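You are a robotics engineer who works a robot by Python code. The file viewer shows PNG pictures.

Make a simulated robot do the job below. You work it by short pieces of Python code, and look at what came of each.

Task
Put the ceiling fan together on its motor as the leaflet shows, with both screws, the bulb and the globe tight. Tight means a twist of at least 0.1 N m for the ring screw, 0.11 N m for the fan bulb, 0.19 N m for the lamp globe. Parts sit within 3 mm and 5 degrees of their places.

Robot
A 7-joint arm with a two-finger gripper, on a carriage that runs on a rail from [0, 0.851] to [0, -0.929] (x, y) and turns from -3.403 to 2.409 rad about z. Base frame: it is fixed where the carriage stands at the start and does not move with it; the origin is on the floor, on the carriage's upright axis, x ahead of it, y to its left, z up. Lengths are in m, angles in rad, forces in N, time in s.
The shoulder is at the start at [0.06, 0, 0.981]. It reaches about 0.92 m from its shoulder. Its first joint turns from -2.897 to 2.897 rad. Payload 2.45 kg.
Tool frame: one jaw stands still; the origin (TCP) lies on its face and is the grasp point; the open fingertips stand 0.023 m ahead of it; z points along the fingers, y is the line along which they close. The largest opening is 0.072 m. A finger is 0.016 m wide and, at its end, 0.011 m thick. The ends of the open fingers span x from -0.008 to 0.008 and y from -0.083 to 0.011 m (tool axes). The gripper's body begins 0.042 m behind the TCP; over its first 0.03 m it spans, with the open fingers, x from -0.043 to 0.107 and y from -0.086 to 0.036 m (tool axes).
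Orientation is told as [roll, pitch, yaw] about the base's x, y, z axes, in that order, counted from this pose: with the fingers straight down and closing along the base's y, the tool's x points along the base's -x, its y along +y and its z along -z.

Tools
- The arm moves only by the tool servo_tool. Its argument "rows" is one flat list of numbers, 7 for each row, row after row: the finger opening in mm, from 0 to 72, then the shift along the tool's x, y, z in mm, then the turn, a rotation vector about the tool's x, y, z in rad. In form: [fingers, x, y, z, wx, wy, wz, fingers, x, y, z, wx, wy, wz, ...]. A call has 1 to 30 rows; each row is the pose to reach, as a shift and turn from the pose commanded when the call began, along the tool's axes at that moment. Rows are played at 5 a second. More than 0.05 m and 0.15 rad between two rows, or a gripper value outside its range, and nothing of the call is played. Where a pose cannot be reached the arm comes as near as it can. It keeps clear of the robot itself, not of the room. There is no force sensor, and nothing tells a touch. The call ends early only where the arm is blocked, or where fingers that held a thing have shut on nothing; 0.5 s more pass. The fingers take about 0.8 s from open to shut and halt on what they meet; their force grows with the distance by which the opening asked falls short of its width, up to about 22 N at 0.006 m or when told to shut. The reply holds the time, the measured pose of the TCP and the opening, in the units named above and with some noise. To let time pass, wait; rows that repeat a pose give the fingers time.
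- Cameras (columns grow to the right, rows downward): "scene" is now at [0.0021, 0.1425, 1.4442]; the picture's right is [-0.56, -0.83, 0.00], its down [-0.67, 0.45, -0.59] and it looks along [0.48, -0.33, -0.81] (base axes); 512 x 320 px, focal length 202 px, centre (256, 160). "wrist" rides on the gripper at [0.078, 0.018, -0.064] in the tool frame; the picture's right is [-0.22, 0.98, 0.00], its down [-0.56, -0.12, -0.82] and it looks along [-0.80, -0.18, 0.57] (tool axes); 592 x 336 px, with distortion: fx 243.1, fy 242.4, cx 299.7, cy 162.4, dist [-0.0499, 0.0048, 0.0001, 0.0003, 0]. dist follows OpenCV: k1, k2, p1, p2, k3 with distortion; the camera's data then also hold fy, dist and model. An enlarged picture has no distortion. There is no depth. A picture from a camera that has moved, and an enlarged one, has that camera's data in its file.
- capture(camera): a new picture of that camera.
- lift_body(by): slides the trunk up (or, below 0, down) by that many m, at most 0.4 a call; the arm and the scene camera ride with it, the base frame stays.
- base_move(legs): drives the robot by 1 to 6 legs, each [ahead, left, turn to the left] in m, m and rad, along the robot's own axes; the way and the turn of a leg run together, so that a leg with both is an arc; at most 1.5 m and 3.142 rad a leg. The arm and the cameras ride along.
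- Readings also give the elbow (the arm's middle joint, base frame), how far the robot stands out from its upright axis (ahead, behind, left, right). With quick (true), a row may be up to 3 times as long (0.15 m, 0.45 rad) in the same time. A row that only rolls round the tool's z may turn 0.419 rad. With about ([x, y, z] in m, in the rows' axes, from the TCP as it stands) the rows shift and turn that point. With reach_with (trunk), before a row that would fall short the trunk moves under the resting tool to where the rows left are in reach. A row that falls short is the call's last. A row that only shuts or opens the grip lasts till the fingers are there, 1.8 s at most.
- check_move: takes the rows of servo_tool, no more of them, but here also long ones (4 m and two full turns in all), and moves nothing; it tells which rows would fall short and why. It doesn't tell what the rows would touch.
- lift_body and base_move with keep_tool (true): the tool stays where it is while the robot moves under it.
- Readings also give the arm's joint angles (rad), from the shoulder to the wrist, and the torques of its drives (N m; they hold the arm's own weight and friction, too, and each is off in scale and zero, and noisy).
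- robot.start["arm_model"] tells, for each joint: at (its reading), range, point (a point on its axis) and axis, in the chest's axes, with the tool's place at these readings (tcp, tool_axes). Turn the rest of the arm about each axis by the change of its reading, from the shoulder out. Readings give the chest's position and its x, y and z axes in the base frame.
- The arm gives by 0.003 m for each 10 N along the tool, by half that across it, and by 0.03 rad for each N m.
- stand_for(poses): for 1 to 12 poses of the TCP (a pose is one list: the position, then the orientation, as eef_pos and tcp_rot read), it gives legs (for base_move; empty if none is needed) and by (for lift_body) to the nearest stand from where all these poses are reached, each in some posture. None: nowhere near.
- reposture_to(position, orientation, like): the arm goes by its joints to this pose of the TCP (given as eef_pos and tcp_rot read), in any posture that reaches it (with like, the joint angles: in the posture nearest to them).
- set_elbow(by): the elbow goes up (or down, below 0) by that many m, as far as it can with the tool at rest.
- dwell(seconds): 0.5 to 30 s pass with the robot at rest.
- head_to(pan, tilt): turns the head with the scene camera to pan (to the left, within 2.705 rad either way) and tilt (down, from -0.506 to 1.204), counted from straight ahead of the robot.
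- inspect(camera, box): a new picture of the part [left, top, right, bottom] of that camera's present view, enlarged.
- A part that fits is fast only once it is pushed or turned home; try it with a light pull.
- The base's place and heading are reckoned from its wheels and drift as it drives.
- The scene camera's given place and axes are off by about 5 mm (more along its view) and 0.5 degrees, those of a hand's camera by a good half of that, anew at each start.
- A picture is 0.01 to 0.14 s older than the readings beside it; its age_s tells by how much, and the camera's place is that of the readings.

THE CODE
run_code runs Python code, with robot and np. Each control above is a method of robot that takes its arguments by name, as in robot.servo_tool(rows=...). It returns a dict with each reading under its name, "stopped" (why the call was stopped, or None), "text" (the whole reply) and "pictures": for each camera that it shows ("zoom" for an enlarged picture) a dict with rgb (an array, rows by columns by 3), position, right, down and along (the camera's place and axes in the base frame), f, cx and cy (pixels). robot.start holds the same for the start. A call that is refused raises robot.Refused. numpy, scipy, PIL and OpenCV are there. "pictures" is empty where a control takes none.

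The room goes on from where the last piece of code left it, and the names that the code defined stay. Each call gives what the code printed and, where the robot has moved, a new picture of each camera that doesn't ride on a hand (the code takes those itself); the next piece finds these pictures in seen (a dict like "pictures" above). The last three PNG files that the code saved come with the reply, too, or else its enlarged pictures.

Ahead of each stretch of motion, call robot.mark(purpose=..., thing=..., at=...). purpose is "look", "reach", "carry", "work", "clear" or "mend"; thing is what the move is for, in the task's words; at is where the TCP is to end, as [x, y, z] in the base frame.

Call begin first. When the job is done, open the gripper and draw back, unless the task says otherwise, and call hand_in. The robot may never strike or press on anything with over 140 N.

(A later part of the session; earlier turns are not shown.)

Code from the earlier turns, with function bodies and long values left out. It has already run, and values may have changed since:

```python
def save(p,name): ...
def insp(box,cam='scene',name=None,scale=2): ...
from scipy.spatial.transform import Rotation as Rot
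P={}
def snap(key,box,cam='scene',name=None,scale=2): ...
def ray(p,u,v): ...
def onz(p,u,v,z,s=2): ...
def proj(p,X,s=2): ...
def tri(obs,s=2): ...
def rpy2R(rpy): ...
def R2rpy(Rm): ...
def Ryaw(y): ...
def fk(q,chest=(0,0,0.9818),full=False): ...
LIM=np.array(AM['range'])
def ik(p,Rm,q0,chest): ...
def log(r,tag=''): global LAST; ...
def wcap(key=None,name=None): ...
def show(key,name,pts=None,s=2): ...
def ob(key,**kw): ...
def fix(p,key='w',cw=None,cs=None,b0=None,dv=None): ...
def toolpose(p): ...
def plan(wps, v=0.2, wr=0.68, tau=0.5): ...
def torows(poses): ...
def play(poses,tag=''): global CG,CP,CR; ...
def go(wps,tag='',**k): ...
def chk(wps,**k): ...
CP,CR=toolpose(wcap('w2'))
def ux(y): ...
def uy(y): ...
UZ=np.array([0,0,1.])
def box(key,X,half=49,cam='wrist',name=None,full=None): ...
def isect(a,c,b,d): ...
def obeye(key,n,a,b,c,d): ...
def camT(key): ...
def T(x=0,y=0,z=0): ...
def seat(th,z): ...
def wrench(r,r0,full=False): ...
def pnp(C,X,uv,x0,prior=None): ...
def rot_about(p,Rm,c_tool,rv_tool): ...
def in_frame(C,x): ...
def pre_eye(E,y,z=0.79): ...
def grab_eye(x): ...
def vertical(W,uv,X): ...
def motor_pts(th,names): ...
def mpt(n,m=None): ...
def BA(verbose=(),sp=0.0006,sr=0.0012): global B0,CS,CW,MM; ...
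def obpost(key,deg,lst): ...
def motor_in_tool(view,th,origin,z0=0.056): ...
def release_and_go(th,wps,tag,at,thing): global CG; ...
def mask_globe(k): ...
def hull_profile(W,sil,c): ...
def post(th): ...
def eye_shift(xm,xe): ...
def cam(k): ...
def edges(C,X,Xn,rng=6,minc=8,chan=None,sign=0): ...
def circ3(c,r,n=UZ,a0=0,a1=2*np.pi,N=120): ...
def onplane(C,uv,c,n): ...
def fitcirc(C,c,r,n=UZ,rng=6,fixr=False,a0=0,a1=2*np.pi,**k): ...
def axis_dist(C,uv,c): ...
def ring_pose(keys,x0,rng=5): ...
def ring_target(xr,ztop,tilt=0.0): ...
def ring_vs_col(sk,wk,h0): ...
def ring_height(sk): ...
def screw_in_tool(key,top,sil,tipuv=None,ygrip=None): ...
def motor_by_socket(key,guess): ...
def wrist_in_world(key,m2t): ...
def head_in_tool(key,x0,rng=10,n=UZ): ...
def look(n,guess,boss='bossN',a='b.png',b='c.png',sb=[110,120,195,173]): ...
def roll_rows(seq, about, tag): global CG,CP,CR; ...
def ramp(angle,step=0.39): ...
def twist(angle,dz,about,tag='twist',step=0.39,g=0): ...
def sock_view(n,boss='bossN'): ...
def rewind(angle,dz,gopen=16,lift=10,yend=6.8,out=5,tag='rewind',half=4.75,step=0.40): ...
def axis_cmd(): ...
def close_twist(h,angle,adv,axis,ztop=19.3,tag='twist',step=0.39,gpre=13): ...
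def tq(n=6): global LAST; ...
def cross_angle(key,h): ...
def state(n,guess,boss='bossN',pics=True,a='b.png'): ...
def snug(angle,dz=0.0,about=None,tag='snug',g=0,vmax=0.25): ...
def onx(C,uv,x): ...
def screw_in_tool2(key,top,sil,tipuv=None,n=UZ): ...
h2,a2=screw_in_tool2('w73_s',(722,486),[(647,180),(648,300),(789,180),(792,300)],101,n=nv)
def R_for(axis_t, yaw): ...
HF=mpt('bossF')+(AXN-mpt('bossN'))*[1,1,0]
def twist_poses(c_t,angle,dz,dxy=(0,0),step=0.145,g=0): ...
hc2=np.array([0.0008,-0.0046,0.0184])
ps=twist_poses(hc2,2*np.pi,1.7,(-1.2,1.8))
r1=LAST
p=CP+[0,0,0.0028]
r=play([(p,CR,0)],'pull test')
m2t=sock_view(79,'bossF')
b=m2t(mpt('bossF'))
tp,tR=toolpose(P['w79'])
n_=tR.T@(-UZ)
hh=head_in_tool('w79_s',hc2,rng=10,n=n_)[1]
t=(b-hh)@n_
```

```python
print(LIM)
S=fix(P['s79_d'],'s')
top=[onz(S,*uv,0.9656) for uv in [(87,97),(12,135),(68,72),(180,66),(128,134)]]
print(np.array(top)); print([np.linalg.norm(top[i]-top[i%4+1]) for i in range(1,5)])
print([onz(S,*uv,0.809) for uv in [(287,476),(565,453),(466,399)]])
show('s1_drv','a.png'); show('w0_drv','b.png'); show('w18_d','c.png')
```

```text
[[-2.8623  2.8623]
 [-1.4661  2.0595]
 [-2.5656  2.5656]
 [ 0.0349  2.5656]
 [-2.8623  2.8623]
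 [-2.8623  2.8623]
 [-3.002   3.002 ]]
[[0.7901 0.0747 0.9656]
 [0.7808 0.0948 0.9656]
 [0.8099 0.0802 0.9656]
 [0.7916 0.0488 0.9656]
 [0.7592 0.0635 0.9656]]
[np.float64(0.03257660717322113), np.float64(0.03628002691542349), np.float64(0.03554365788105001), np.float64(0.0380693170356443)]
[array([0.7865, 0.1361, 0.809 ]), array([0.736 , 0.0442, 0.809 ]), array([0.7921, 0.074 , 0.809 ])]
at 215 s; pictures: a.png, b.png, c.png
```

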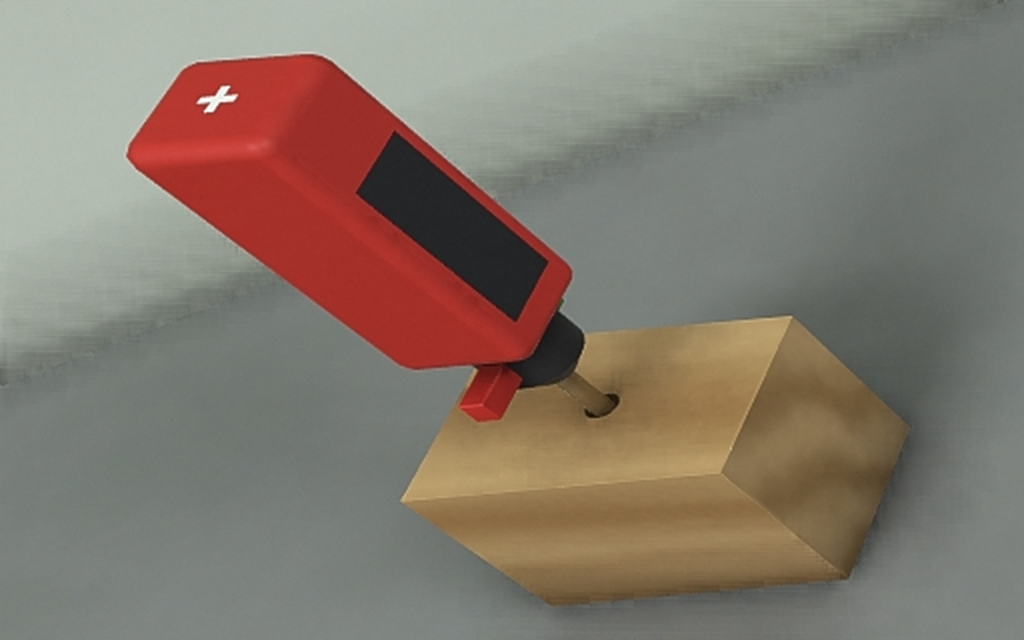

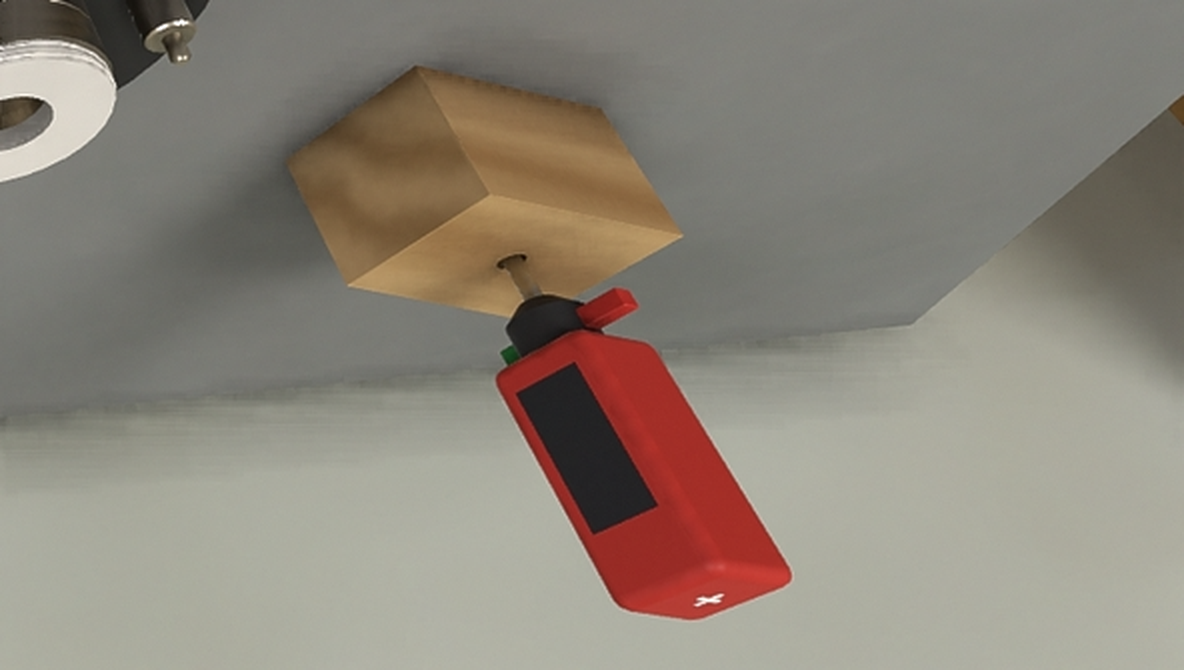

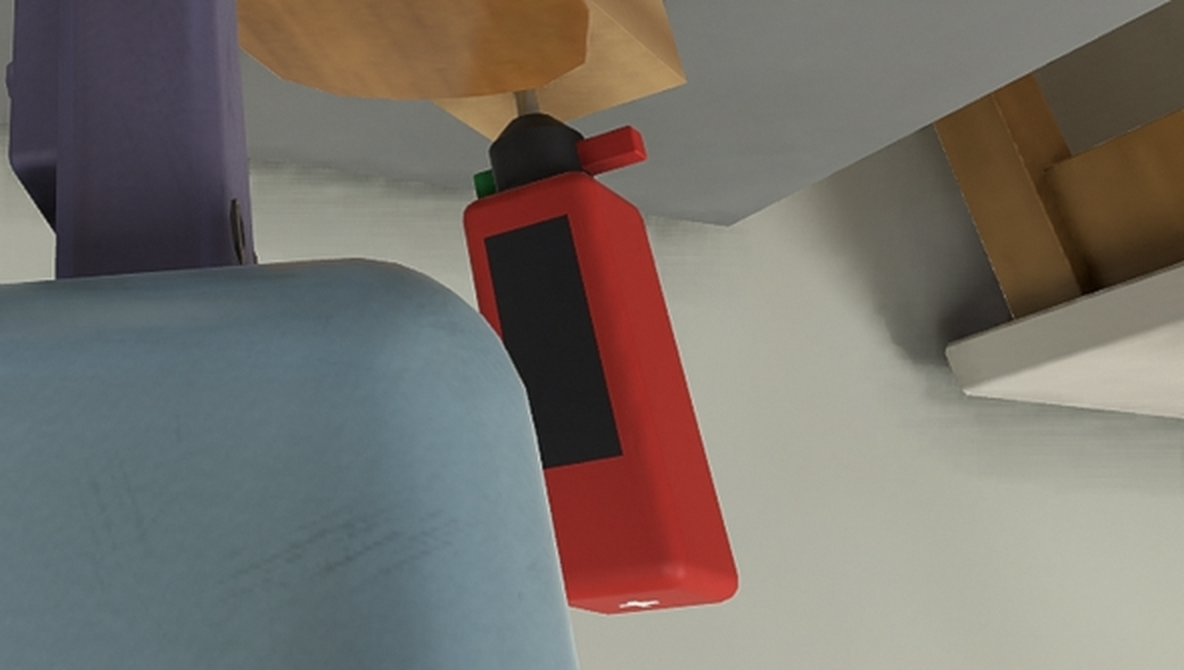

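```python
obs={'s1_drv':[(356,193),(394,131),(548,263),(516,320),(217,99)],'s79_d':[(218,186),(258,137),(407,265),(376,314),(87,97)],'w0_drv':[(658,506),(593,533),(516,392),(576,362),(708,600)],'w18_d':[(623,455),None,(484,238),(567,214),(638,604)],'w37_d':[None,None,(959,508),(1062,432),None]}
pad=[]
for i in range(5):
    X,e=tri([(cam(k),*v[i]) for k,v in obs.items() if v[i]]); pad.append(X); print(X,e)
pad=np.array(pad); ex=(pad[1]-pad[0]+pad[2]-pad[3]); print('ex',ex/2,np.degrees(np.arctan2(ex[1],ex[0])),'ez',(pad[0]+pad[1]-pad[2]-pad[3])/2, 'top-pad',pad[4]-pad[:4].mean(0))
yd=np.radians(151.5); Rd=Ryaw(yd)@Rot.from_rotvec([0,np.radians(5),0]).as_matrix(); print(Rd, Rd.T@(-UZ))
DT=np.array([0.7907,0.0747,0.9656]); ad=Rd.T@(-UZ)
top_t=np.array([0,-0.0215,0.005])-0.038*ad
gd=DT-Rd@top_t; print(gd)
for by in (-0.1,-0.05,0,0.05):
    for dz in (0,0.1):
        q,e=ik(gd+[0,0,dz],Rd,[-0.1,1.2,0,0.6,0,1.3,-2.4],(0,by,1.105)); print(by,dz,q.round(2),round(e,4))
    q,e=ik(np.array([0.312,0.213,0.80]),Ryaw(np.radians(90)),[-0.8,0.8,0,2.3,0,0.3,-0.8],(0,by,1.105)); print('  bulb',q.round(2),round(e,4))
    q,e=ik(np.array([0.382,0.073,0.88]),Ryaw(np.radians(90)),[-0.4,0.8,0,2.3,0,0.3,-1.1],(0,by,1.105)); print('  globe',q.round(2),round(e,4))
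Cw=camT('w79')
for L in (0.175,0.19,0.205,0.22): print(L,proj(Cw,top_t+L*ad,1))
print(robot.stand_for(poses=[list(gd)+list(R2rpy(Rd)),list(gd+[0,0,0.11])+list(R2rpy(Rd))])['text'])
```

```text
[0.769  0.062  0.9353] [np.float64(0.1), np.float64(0.2), np.float64(0.34), np.float64(0.07)]
[0.7929 0.0503 0.9345] [np.float64(0.13), np.float64(0.18), np.float64(0.06)]
[0.7926 0.0497 0.8712] [np.float64(0.52), np.float64(0.27), np.float64(0.22), np.float64(0.22), np.float64(0.74)]
[0.7693 0.0616 0.8715] [np.float64(0.47), np.float64(0.39), np.float64(0.49), np.float64(0.3), np.float64(0.08)]
[0.7909 0.0748 0.9655] [np.float64(0.21), np.float64(0.35), np.float64(0.32), np.float64(0.26)]
ex [ 0.0236 -0.0118 -0.0005] -26.585669565958014 ez [0.     0.0005 0.0636] top-pad [0.01   0.0189 0.0623]
[[ 0.8755 -0.4772  0.0766]
 [-0.4753 -0.8788 -0.0416]
 [ 0.0872  0.     -0.9962]] [-0.0872  0.      0.9962]
[0.7801 0.056  0.9326]
-0.1 0 [-0.23  1.32 -0.03  0.53 -0.45  1.45 -2.82] 0.0
-0.1 0.1 [-0.23  1.28 -0.04  0.33 -0.57  1.77 -2.97] 0.0001
  bulb [-0.89  0.97 -0.    2.15  0.05  0.03 -0.74] 0.0
  globe [-0.49  0.73 -0.    2.32 -0.02  0.1  -1.11] 0.0
-0.05 0 [-0.17  1.26 -0.02  0.67 -0.42  1.35 -2.85] 0.0
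-0.05 0.1 [-0.17  1.17 -0.03  0.56 -0.51  1.6  -2.96] 0.0
  bulb [-0.81  0.96  0.    2.27  0.04 -0.1  -0.76] 0.0
  globe [-0.36  0.72  0.    2.39 -0.06  0.03 -1.16] 0.0
0 0 [-0.1   1.23 -0.02  0.74 -0.4   1.3  -2.9 ] 0.0
0 0.1 [-0.1   1.13 -0.02  0.64 -0.48  1.54 -3.  ] 0.0
  bulb [-0.71  0.96 -0.01  2.38  0.03 -0.22 -0.78] 0.0
  globe [-0.22  0.72 -0.    2.44 -0.12 -0.01 -1.22] 0.0
0.05 0 [-0.02  1.22 -0.02  0.77 -0.39  1.27 -2.96] 0.0
0.05 0.1 [ 0.03  1.12  0.16  0.68 -0.64  1.52 -3.  ] 0.0002
  bulb [-0.6   0.97 -0.02  2.46  0.02 -0.34 -0.84] 0.0
  globe [-0.08  0.71 -0.01  2.46 -0.19 -0.04 -1.29] 0.0
0.175 [[271.9127  28.9165]]
0.19 [[273.5659  22.1852]]
0.205 [[275.0699  16.0787]]
0.22 [[276.4438  10.5149]]
legs: None
by: None
at 215 s; pictures: scene
```

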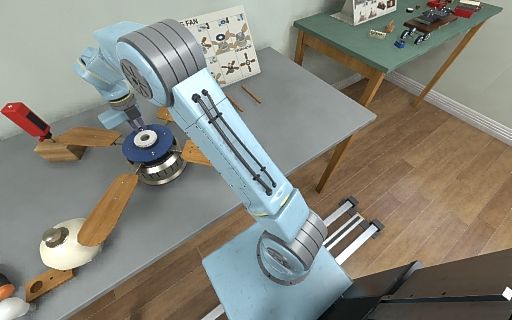

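```python
p=T(0,4,0)+[0,0,0.035]
robot.mark(purpose='clear',thing='ring screw',at=p.tolist())
r=play([(CP,CR,20)]+plan([(T(0,2.5,0)+[0,0,0.004],CR,20,0.03),(p,CR,22,0.1)],tau=0.3)[0:0]+[(T(0,2,-3),CR,20),(T(0,3.5,0)+[0,0,0.018],CR,22),(p,CR,24)],'release s2')
wcap('w80'); snap('w80_h',[200,20,340,100],'wrist','a.png'); snap('s80_m',[110,120,195,173],'scene','b.png')
robot.mark(purpose='reach',thing='screwdriver',at=gd.tolist())
r=log(robot.lift_body(by=0.22),'lift')
r=log(robot.base_move(legs=[[0,0.32,0]]),'base')
print(r['text']); CP,CR=toolpose(wcap('w81'))
```

```text
release s2[4] t 216.9 pos [0.6006, -0.2055, 0.9294] rot [0.035, -0.073, -2.972] g 0.0236 stop None
   q [-0.326, 0.614, 0.003, 1.325, -0.471, 1.522, 2.85] tau [1.14, -20.13, -0.61, -8.18, 0.14, 0.09, -0.08]
   err mm [ 0.3582 -0.6688 -0.0029] mrad [ 4.9411 -0.2485 -3.916 ] | eef err [1.0488 0.198  0.2455]
lift t 220.2 pos [0.5986, -0.2067, 1.1486] rot [0.035, -0.073, -2.972] g 0.0236 stop None
   q [-0.321, 0.614, 0.012, 1.326, -0.476, 1.52, 2.857] tau [1.07, -20.31, -0.36, -8.29, 0.08, 0.18, -0.15]
base t 222.6 pos [0.6005, 0.1146, 1.1493] rot [0.036, -0.075, -2.979] g 0.0236 stop None
   q [-0.323, 0.614, 0.012, 1.326, -0.476, 1.522, 2.855] tau [0.91, -20.28, -0.09, -8.06, 0.22, 0.04, -0.08]
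time: 222.6
eef_pos: [0.6005, 0.1146, 1.1493]
tcp_rot: [0.036, -0.075, -2.979]
grip_width: 0.0236
joint angles: [-0.323, 0.614, 0.012, 1.326, -0.476, 1.522, 2.855]
joint torques: [0.91, -20.28, -0.09, -8.06, 0.22, 0.04, -0.08]
elbow: [0.3117, 0.0281, 1.4082]
trunk travel left (down, up): [-0.584, 0.006]
robot x, y, heading: [0.0006, -0.0573, -0.016]
stands out: [0.71, 0.228, 1.118, 1.086]
chest position: [-0.0007, -0.0545, 1.1018]
chest axes: [[0.9998, -0.0185, 0.0002], [0.0185, 0.9998, 0.0], [-0.0002, 0.0, 1.0]]
head pan, tilt: [-0.595, 0.946]
at 223 s; pictures: scene, a.png, b.png
```

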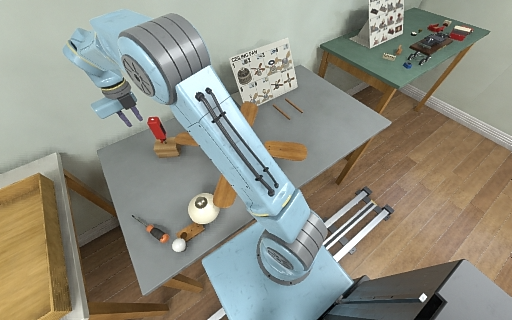

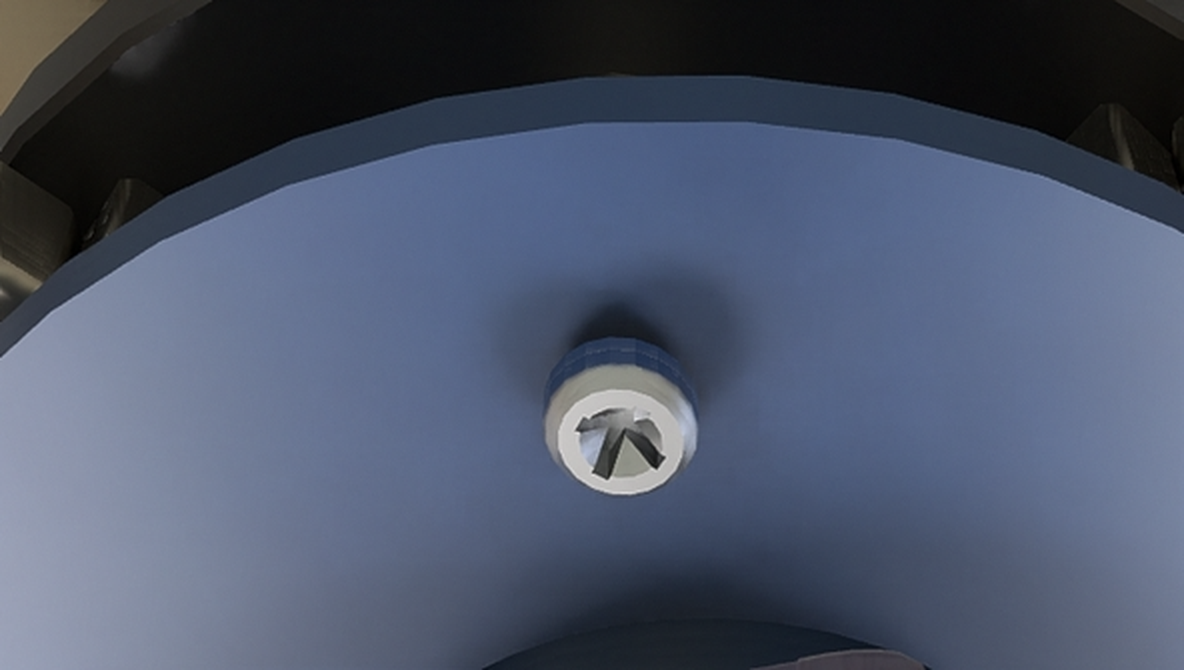

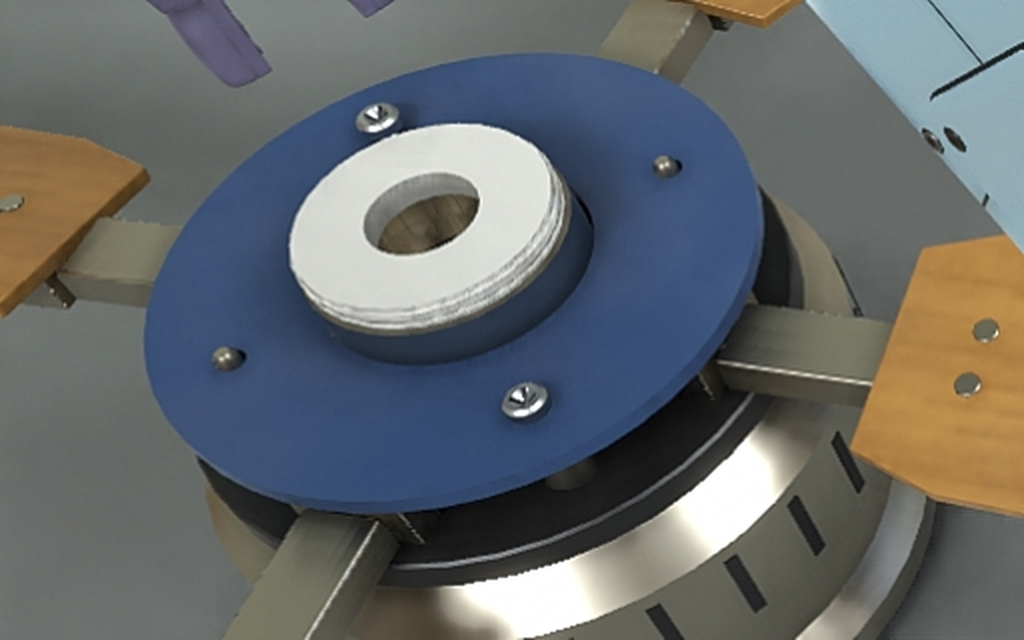

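```python
P['s81']=seen['scene']
box('s81_d',DT-[0,0,0.09],43,'scene','a.png')
S=fix(P['s81_d'],'s'); print(proj(S,pad),proj(S,[0.7915,0.0743,0.809]))
box('s81_g',np.array([0.35,0.14,0.79]),43,'scene','b.png')
show('w81','c.png')
box('w81_b',np.array([0.312,0.213,0.78]),49); box('w81_g',np.array([0.382,0.073,0.81]),70)
```

```text
[[504.0696 228.643 ]
 [512.9789 180.2722]
 [576.4299 298.0111]
 [568.5388 345.8747]
 [415.6202 147.7948]] [[574.8392 429.7539]]
at 223 s; pictures: a.png, b.png, c.png
```

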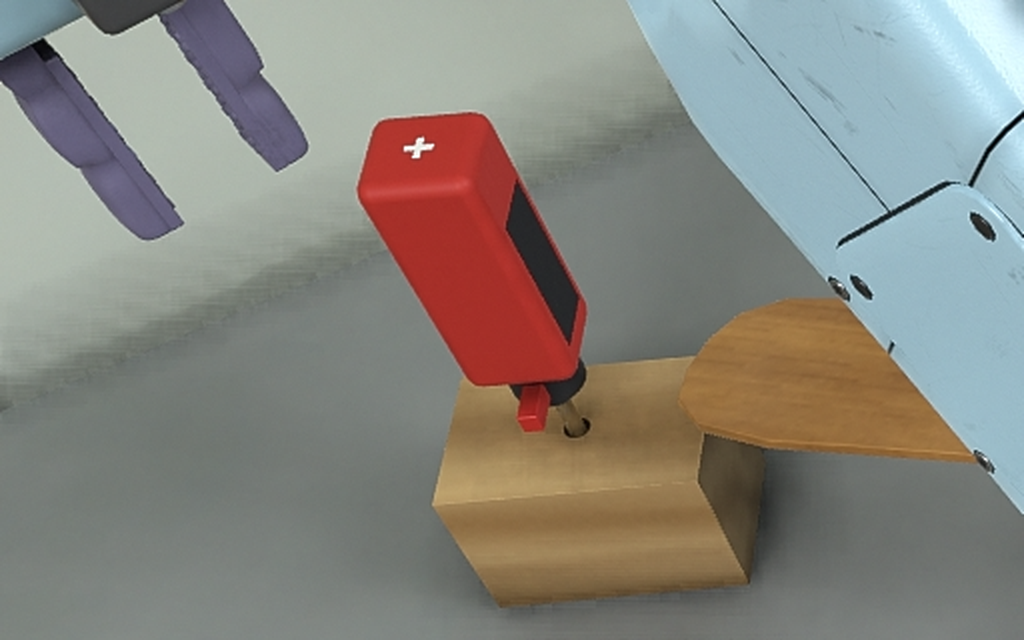

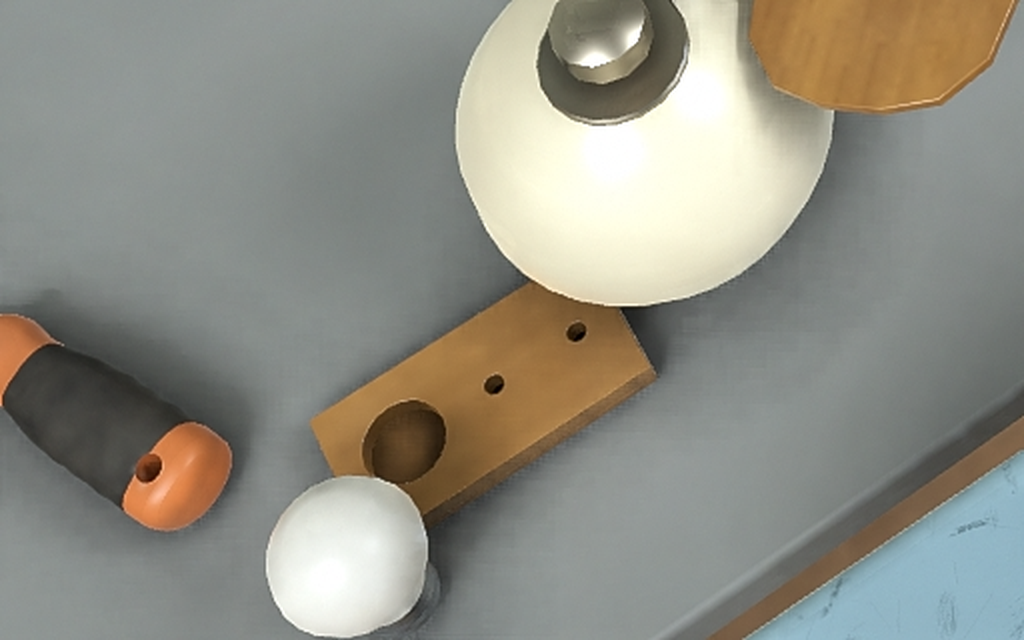

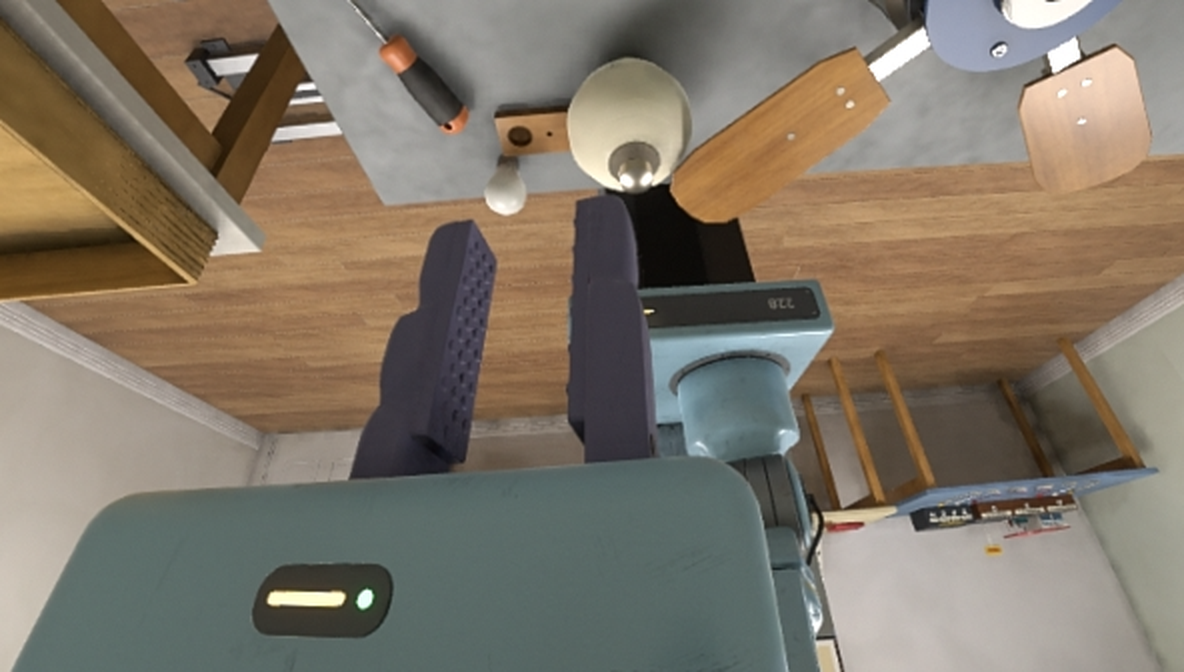

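```python
S=fix(P['s81'],'s'); print(onz(S,97*2,150*2,0.7395),onz(S,143*2,294*2,0.7395))
yd=np.radians(152.3); Rp=Rot.from_rotvec([0,np.radians(5),0]).as_matrix(); Rd=Ryaw(yd)@Rp; ad=Rd.T@(-UZ)
DT=np.array([0.7908,0.074,0.9656]); gd=DT-Rd@top_t
pre=gd+Rd@[0,0.008,0]+[0,0,0.068]
y0=R2rpy(CR)[2]; p0=CP.copy(); mid_=pre+[-0.02,0,0.04]
wps=[(p0+(mid_-p0)*0.45,Ryaw(y0+(yd-y0)*0.42),42,0.2,0.72),(p0+(mid_-p0)*0.9,Ryaw(y0+(yd-y0)*0.84)@Rot.from_rotvec([0,0.03,0]).as_matrix(),62,0.2,0.72),(pre,Rd,62,0.2,0.72)]
ps=plan(wps); print(len(ps),pre)
print(robot.check_move(rows=torows(ps[::-1][::2][::-1]))['text'])
```

```text
[1.028  0.3826 0.7395] [0.2553 0.3828 0.7395]
42 [0.7767 0.0481 1.0006]
every row is in reach
at 223 s; pictures: scene
```

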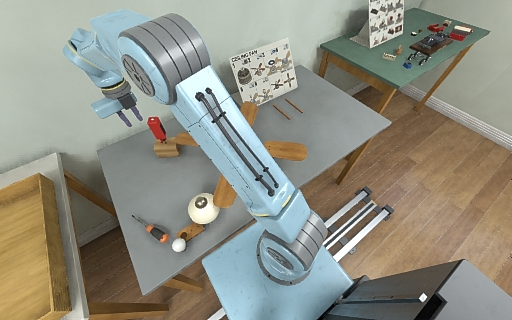

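```python
robot.mark(purpose='reach',thing='screwdriver',at=gd.tolist())
r=play(ps,'to driver'); print(r['text'])
wcap('w82','a.png'); snap('w82_d',[150,20,350,134],'wrist','b.png')
```

```text
to driver[30] t 229.8 pos [0.7238, 0.062, 1.0648] rot [-0.008, 0.022, 1.128] g 0.0554 stop None
   q [0.047, 1.028, 0.654, 0.908, -1.073, 1.63, -1.162] tau [0.56, -25.41, 2.69, -7.39, -0.15, -0.03, -0.1]
   err mm [ 0.6424 -0.0791  0.871 ] mrad [ 2.1099 -2.2189  0.7085] | eef err [ 1.6329 -0.5557  0.5176]
to driver[12] t 232.8 pos [0.7772, 0.0478, 1.0006] rot [0.0, 0.088, 2.656] g 0.0617 stop None
   q [0.017, 1.237, 0.728, 0.648, -1.239, 1.611, -2.74] tau [0.89, -26.73, 2.8, -6.73, 0.12, -0.19, -0.06]
   err mm [ 0.479  -0.8951  0.9692] mrad [ 0.3399  0.2132 -0.9178] | eef err [ 0.4987 -0.2835  0.019 ]
time: 232.8
eef_pos: [0.7772, 0.0478, 1.0006]
tcp_rot: [0.0, 0.088, 2.656]
grip_width: 0.0617
joint angles: [0.017, 1.237, 0.728, 0.648, -1.239, 1.611, -2.74]
joint torques: [0.89, -26.73, 2.8, -6.73, 0.12, -0.19, -0.06]
elbow: [0.4531, -0.0449, 1.2073]
joints allow a turn about the tool's z of: [5.934, -0.175]
trunk travel left (down, up): [-0.584, 0.006]
robot x, y, heading: [0.0006, -0.0568, -0.016]
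stands out: [0.86, 0.228, 1.118, 1.087]
chest position: [0.0011, -0.0548, 1.1012]
chest axes: [[0.9998, -0.0185, -0.0001], [0.0185, 0.9998, 0.0], [0.0001, 0.0, 1.0]]
head pan, tilt: [-0.595, 0.946]
at 233 s; pictures: scene, a.png, b.png
```

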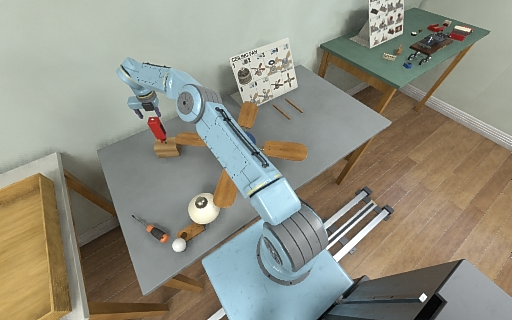

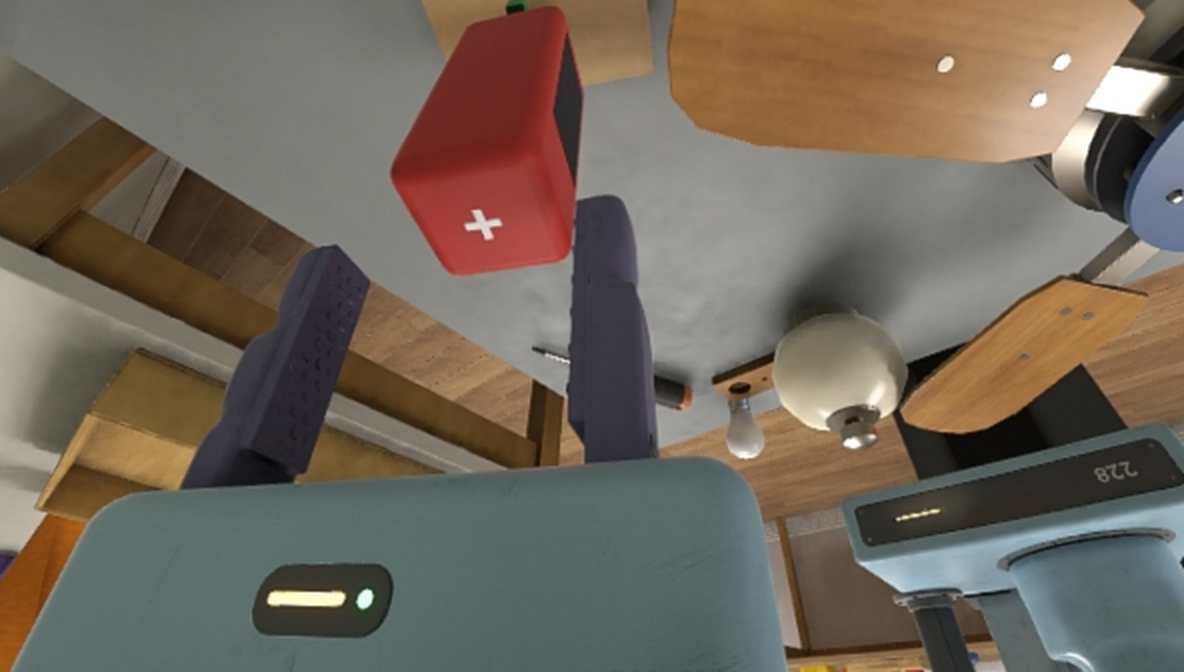

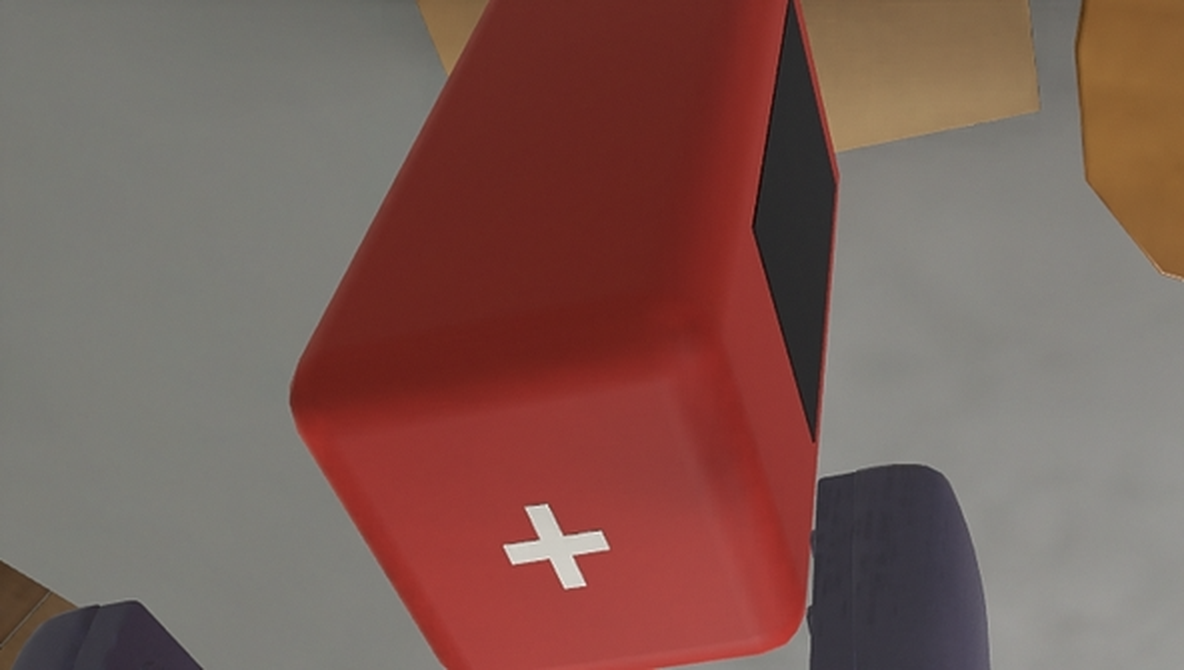

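```python
P['s82']=seen['scene']
W=fix(P['w82_d'],'w'); tp,tR=toolpose(P['w82'])
X=onz(W,556,546,0.9656); print('top',X,1000*tR.T@(X-tp))
pc=[onz(W,753,228,0.935),onz(W,814,443,0.935),onz(W,837,190,0.8713)]; print([1000*tR.T@(x_-tp) for x_ in pc]); d=pc[0]-pc[1]; print(np.degrees(np.arctan2(d[1],d[0])),np.linalg.norm(d))
e=onz(W,607,540,0.9656)-onz(W,507,554,0.9656); print(np.degrees(np.arctan2(e[1],e[0])),np.linalg.norm(e))
e=onz(W,536,505,0.9656)-onz(W,576,588,0.9656); print(np.degrees(np.arctan2(e[1],e[0])),np.linalg.norm(e))
box('w82_b',np.array([0.312,0.213,0.78]),49,name='a.png'); box('w82_g',np.array([0.382,0.073,0.81]),70,name='b.png')
```

```text
top [0.7892 0.0738 0.9656] [ -4.8981 -29.1662  35.6655]
[array([ 5.0246, -7.7997, 67.2418]), array([-21.0316,  -8.1851,  64.9714]), array([-26.3896,  -8.0114, 128.4458])]
-28.596773751827868 0.02615774304034992
-119.89006840060469 0.010353864140324933
-28.689236411923616 0.010330795877969064
at 233 s; pictures: a.png, b.png
```

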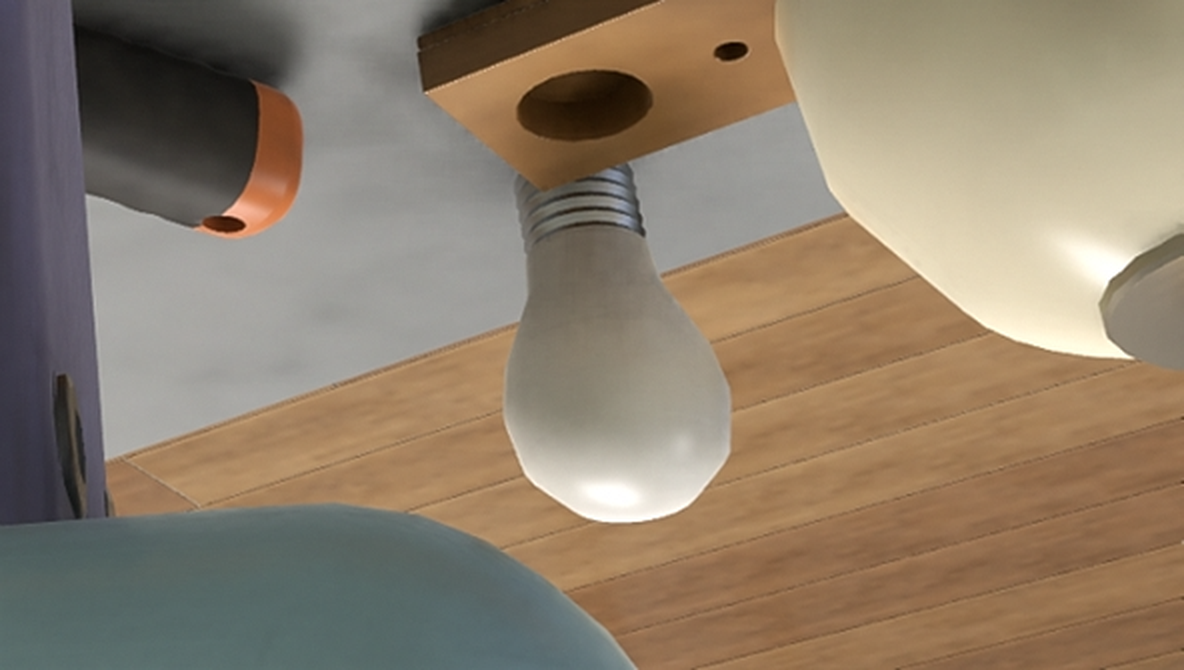

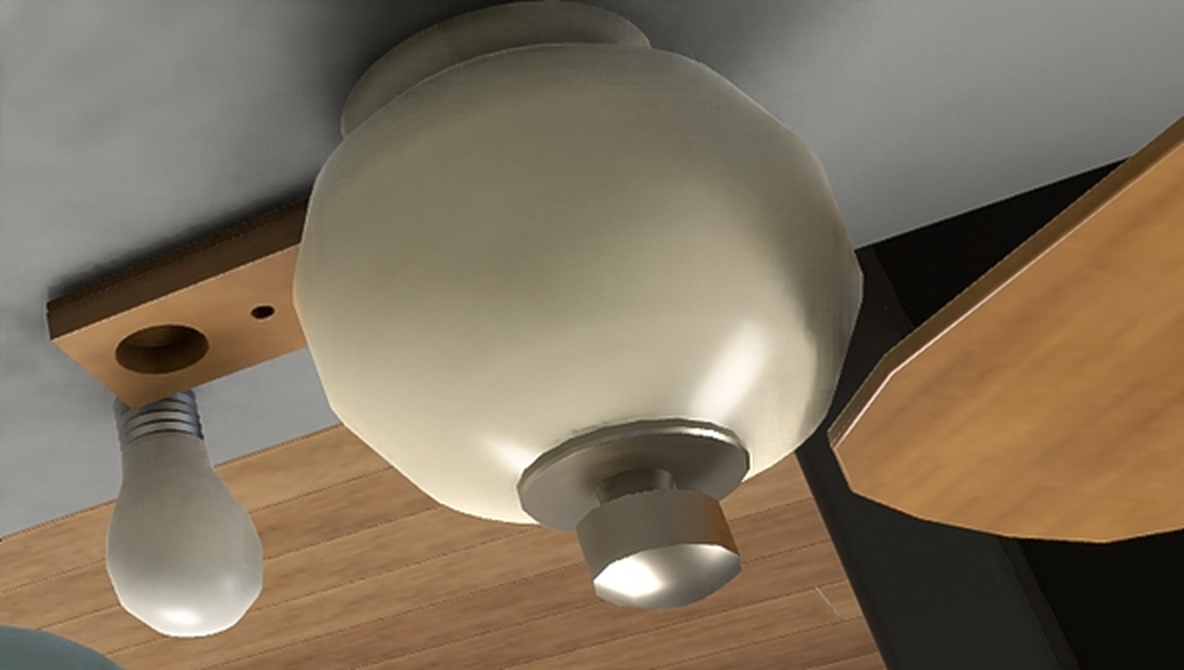

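```python
Rd=Ryaw(np.radians(151.3))@Rp
c_now=T(-4.0,-29.2,35.2); gd=c_now-Rd@np.array([top_t[0],-0.0215,top_t[2]])
ey_=Rd[:,1]
wps=[(gd+0.005*ey_+[0,0,0.015],Rd,56,0.1),(gd+0.003*ey_,Rd,52,0.06),(gd,Rd,47,0.02)]
ps=plan(wps,tau=0.4); ps+=[(gd,Rd,0),(gd,Rd,0)]
r0=LAST; r=play(ps,'grip driver'); print(wrench(r,r0))
wcap('w83','a.png'); snap('w83_d',[200,0,340,80],'wrist','b.png'); box('s83_d',DT-[0,0,0.09],43,'scene','c.png',full=P['s82']); GD=gd.copy(); RD=Rd.copy()
```

```text
grip driver[9] t 235.5 pos [0.7797, 0.0542, 0.9327] rot [-0.001, 0.086, 2.64] g 0.0414 stop None
   q [0.005, 1.332, 0.714, 0.651, -1.222, 1.494, -2.655] tau [1.25, -26.96, 3.12, -6.55, 0.03, -0.13, -0.03]
   err mm [ 1.4704 -2.0844  0.5169] mrad [ 2.8275  1.8187 -2.6985] | eef err [ 0.9441 -1.5138  0.5527]
[-0.3897 -0.3256  0.3876]
at 236 s; pictures: scene, a.png, b.png, c.png
```

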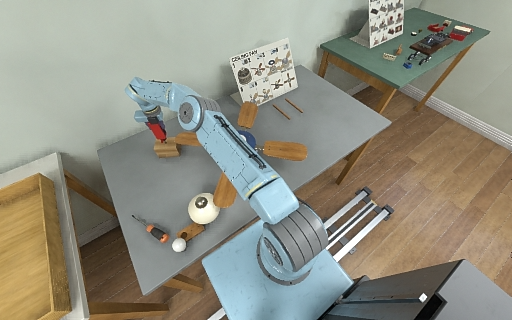

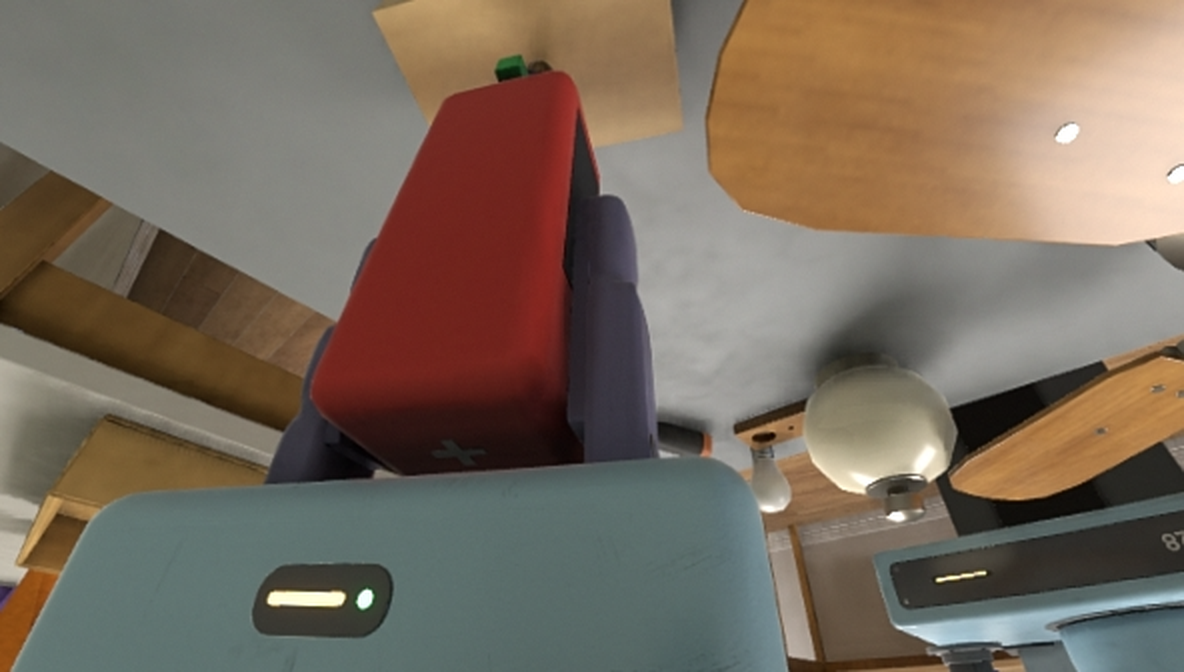

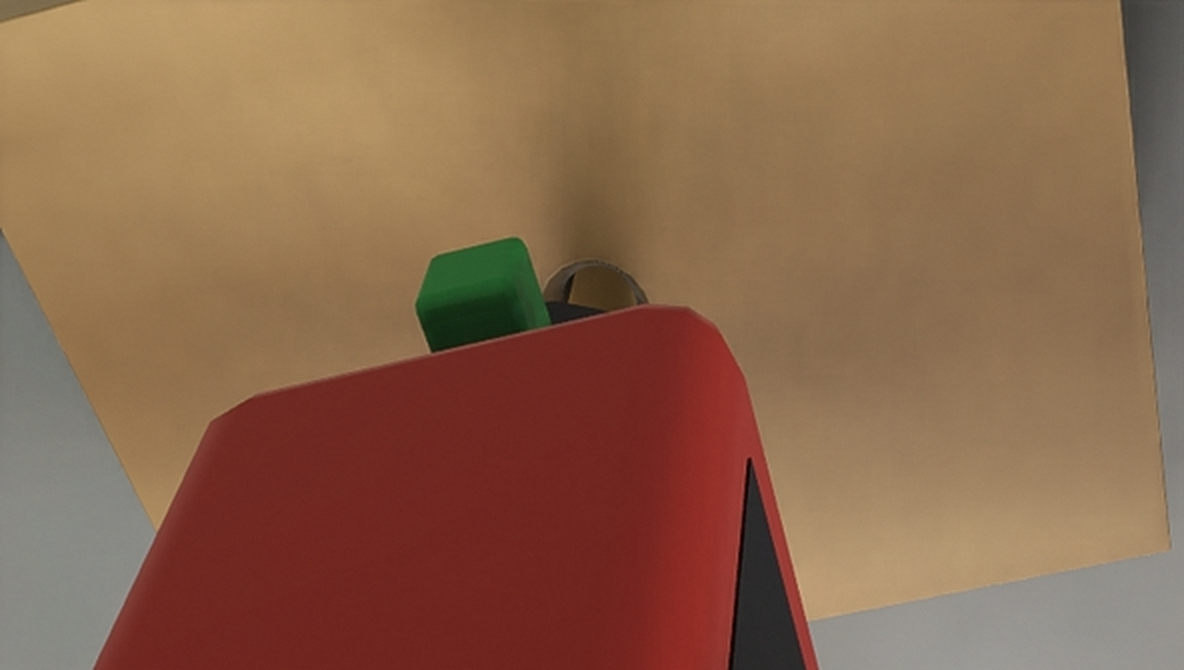

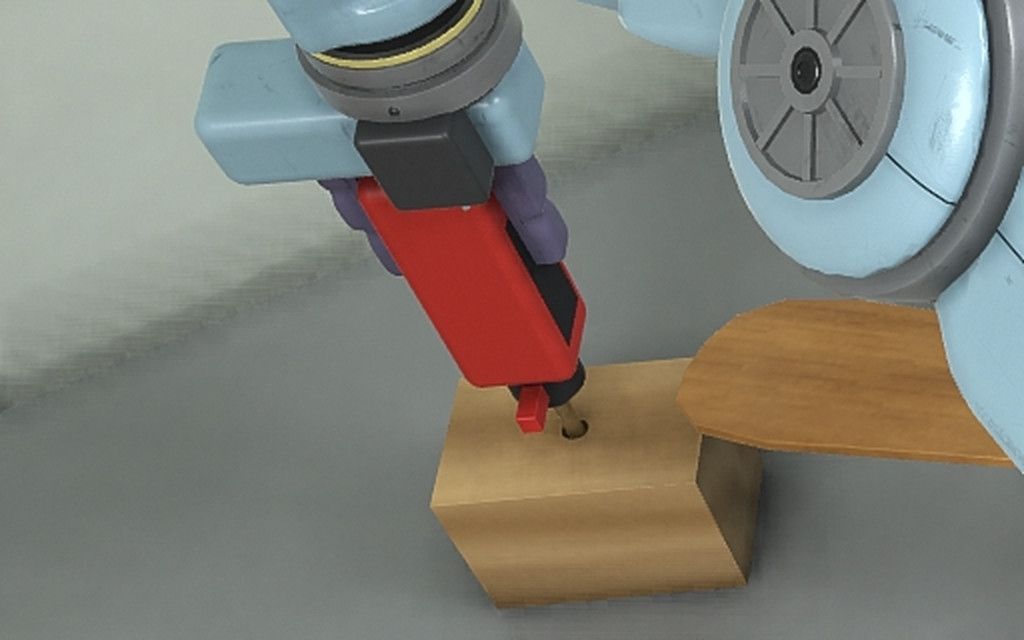

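```python
GDm=(toolpose(P['w83'])[0]+np.array(LAST['eef_pos']))/2
p=CP+[0.0005,-0.001,0.085]
robot.mark(purpose='carry',thing='screwdriver',at=[0.597,-0.198,1.05])
r1=LAST; r=go([(p,CR,0,0.08)],'lift driver'); print(wrench(r,r0))
wcap('w84'); snap('w84_d',[222,0,321,56],'wrist','b.png'); box('s84_d',DT-[0,0,0.08],43,'scene','c.png',full=P['s82']); snap('w84_t',[150,150,300,235],'wrist','a.png')
```

```text
lift driver[8] t 237.6 pos [0.7809, 0.0537, 1.0172] rot [0.002, 0.084, 2.641] g 0.0414 stop None
   q [-0.031, 1.241, 0.667, 0.548, -1.206, 1.686, -2.8] tau [1.11, -29.72, 2.94, -7.94, 0.13, -0.29, -0.07]
   err mm [ 1.6733 -0.176   0.5402] mrad [ 0.5059  4.3634 -0.3938] | eef err [ 1.6441 -1.0138  0.0527]
[0.1946 0.0038 4.0159]
at 238 s; pictures: scene, b.png, c.png, a.png
```

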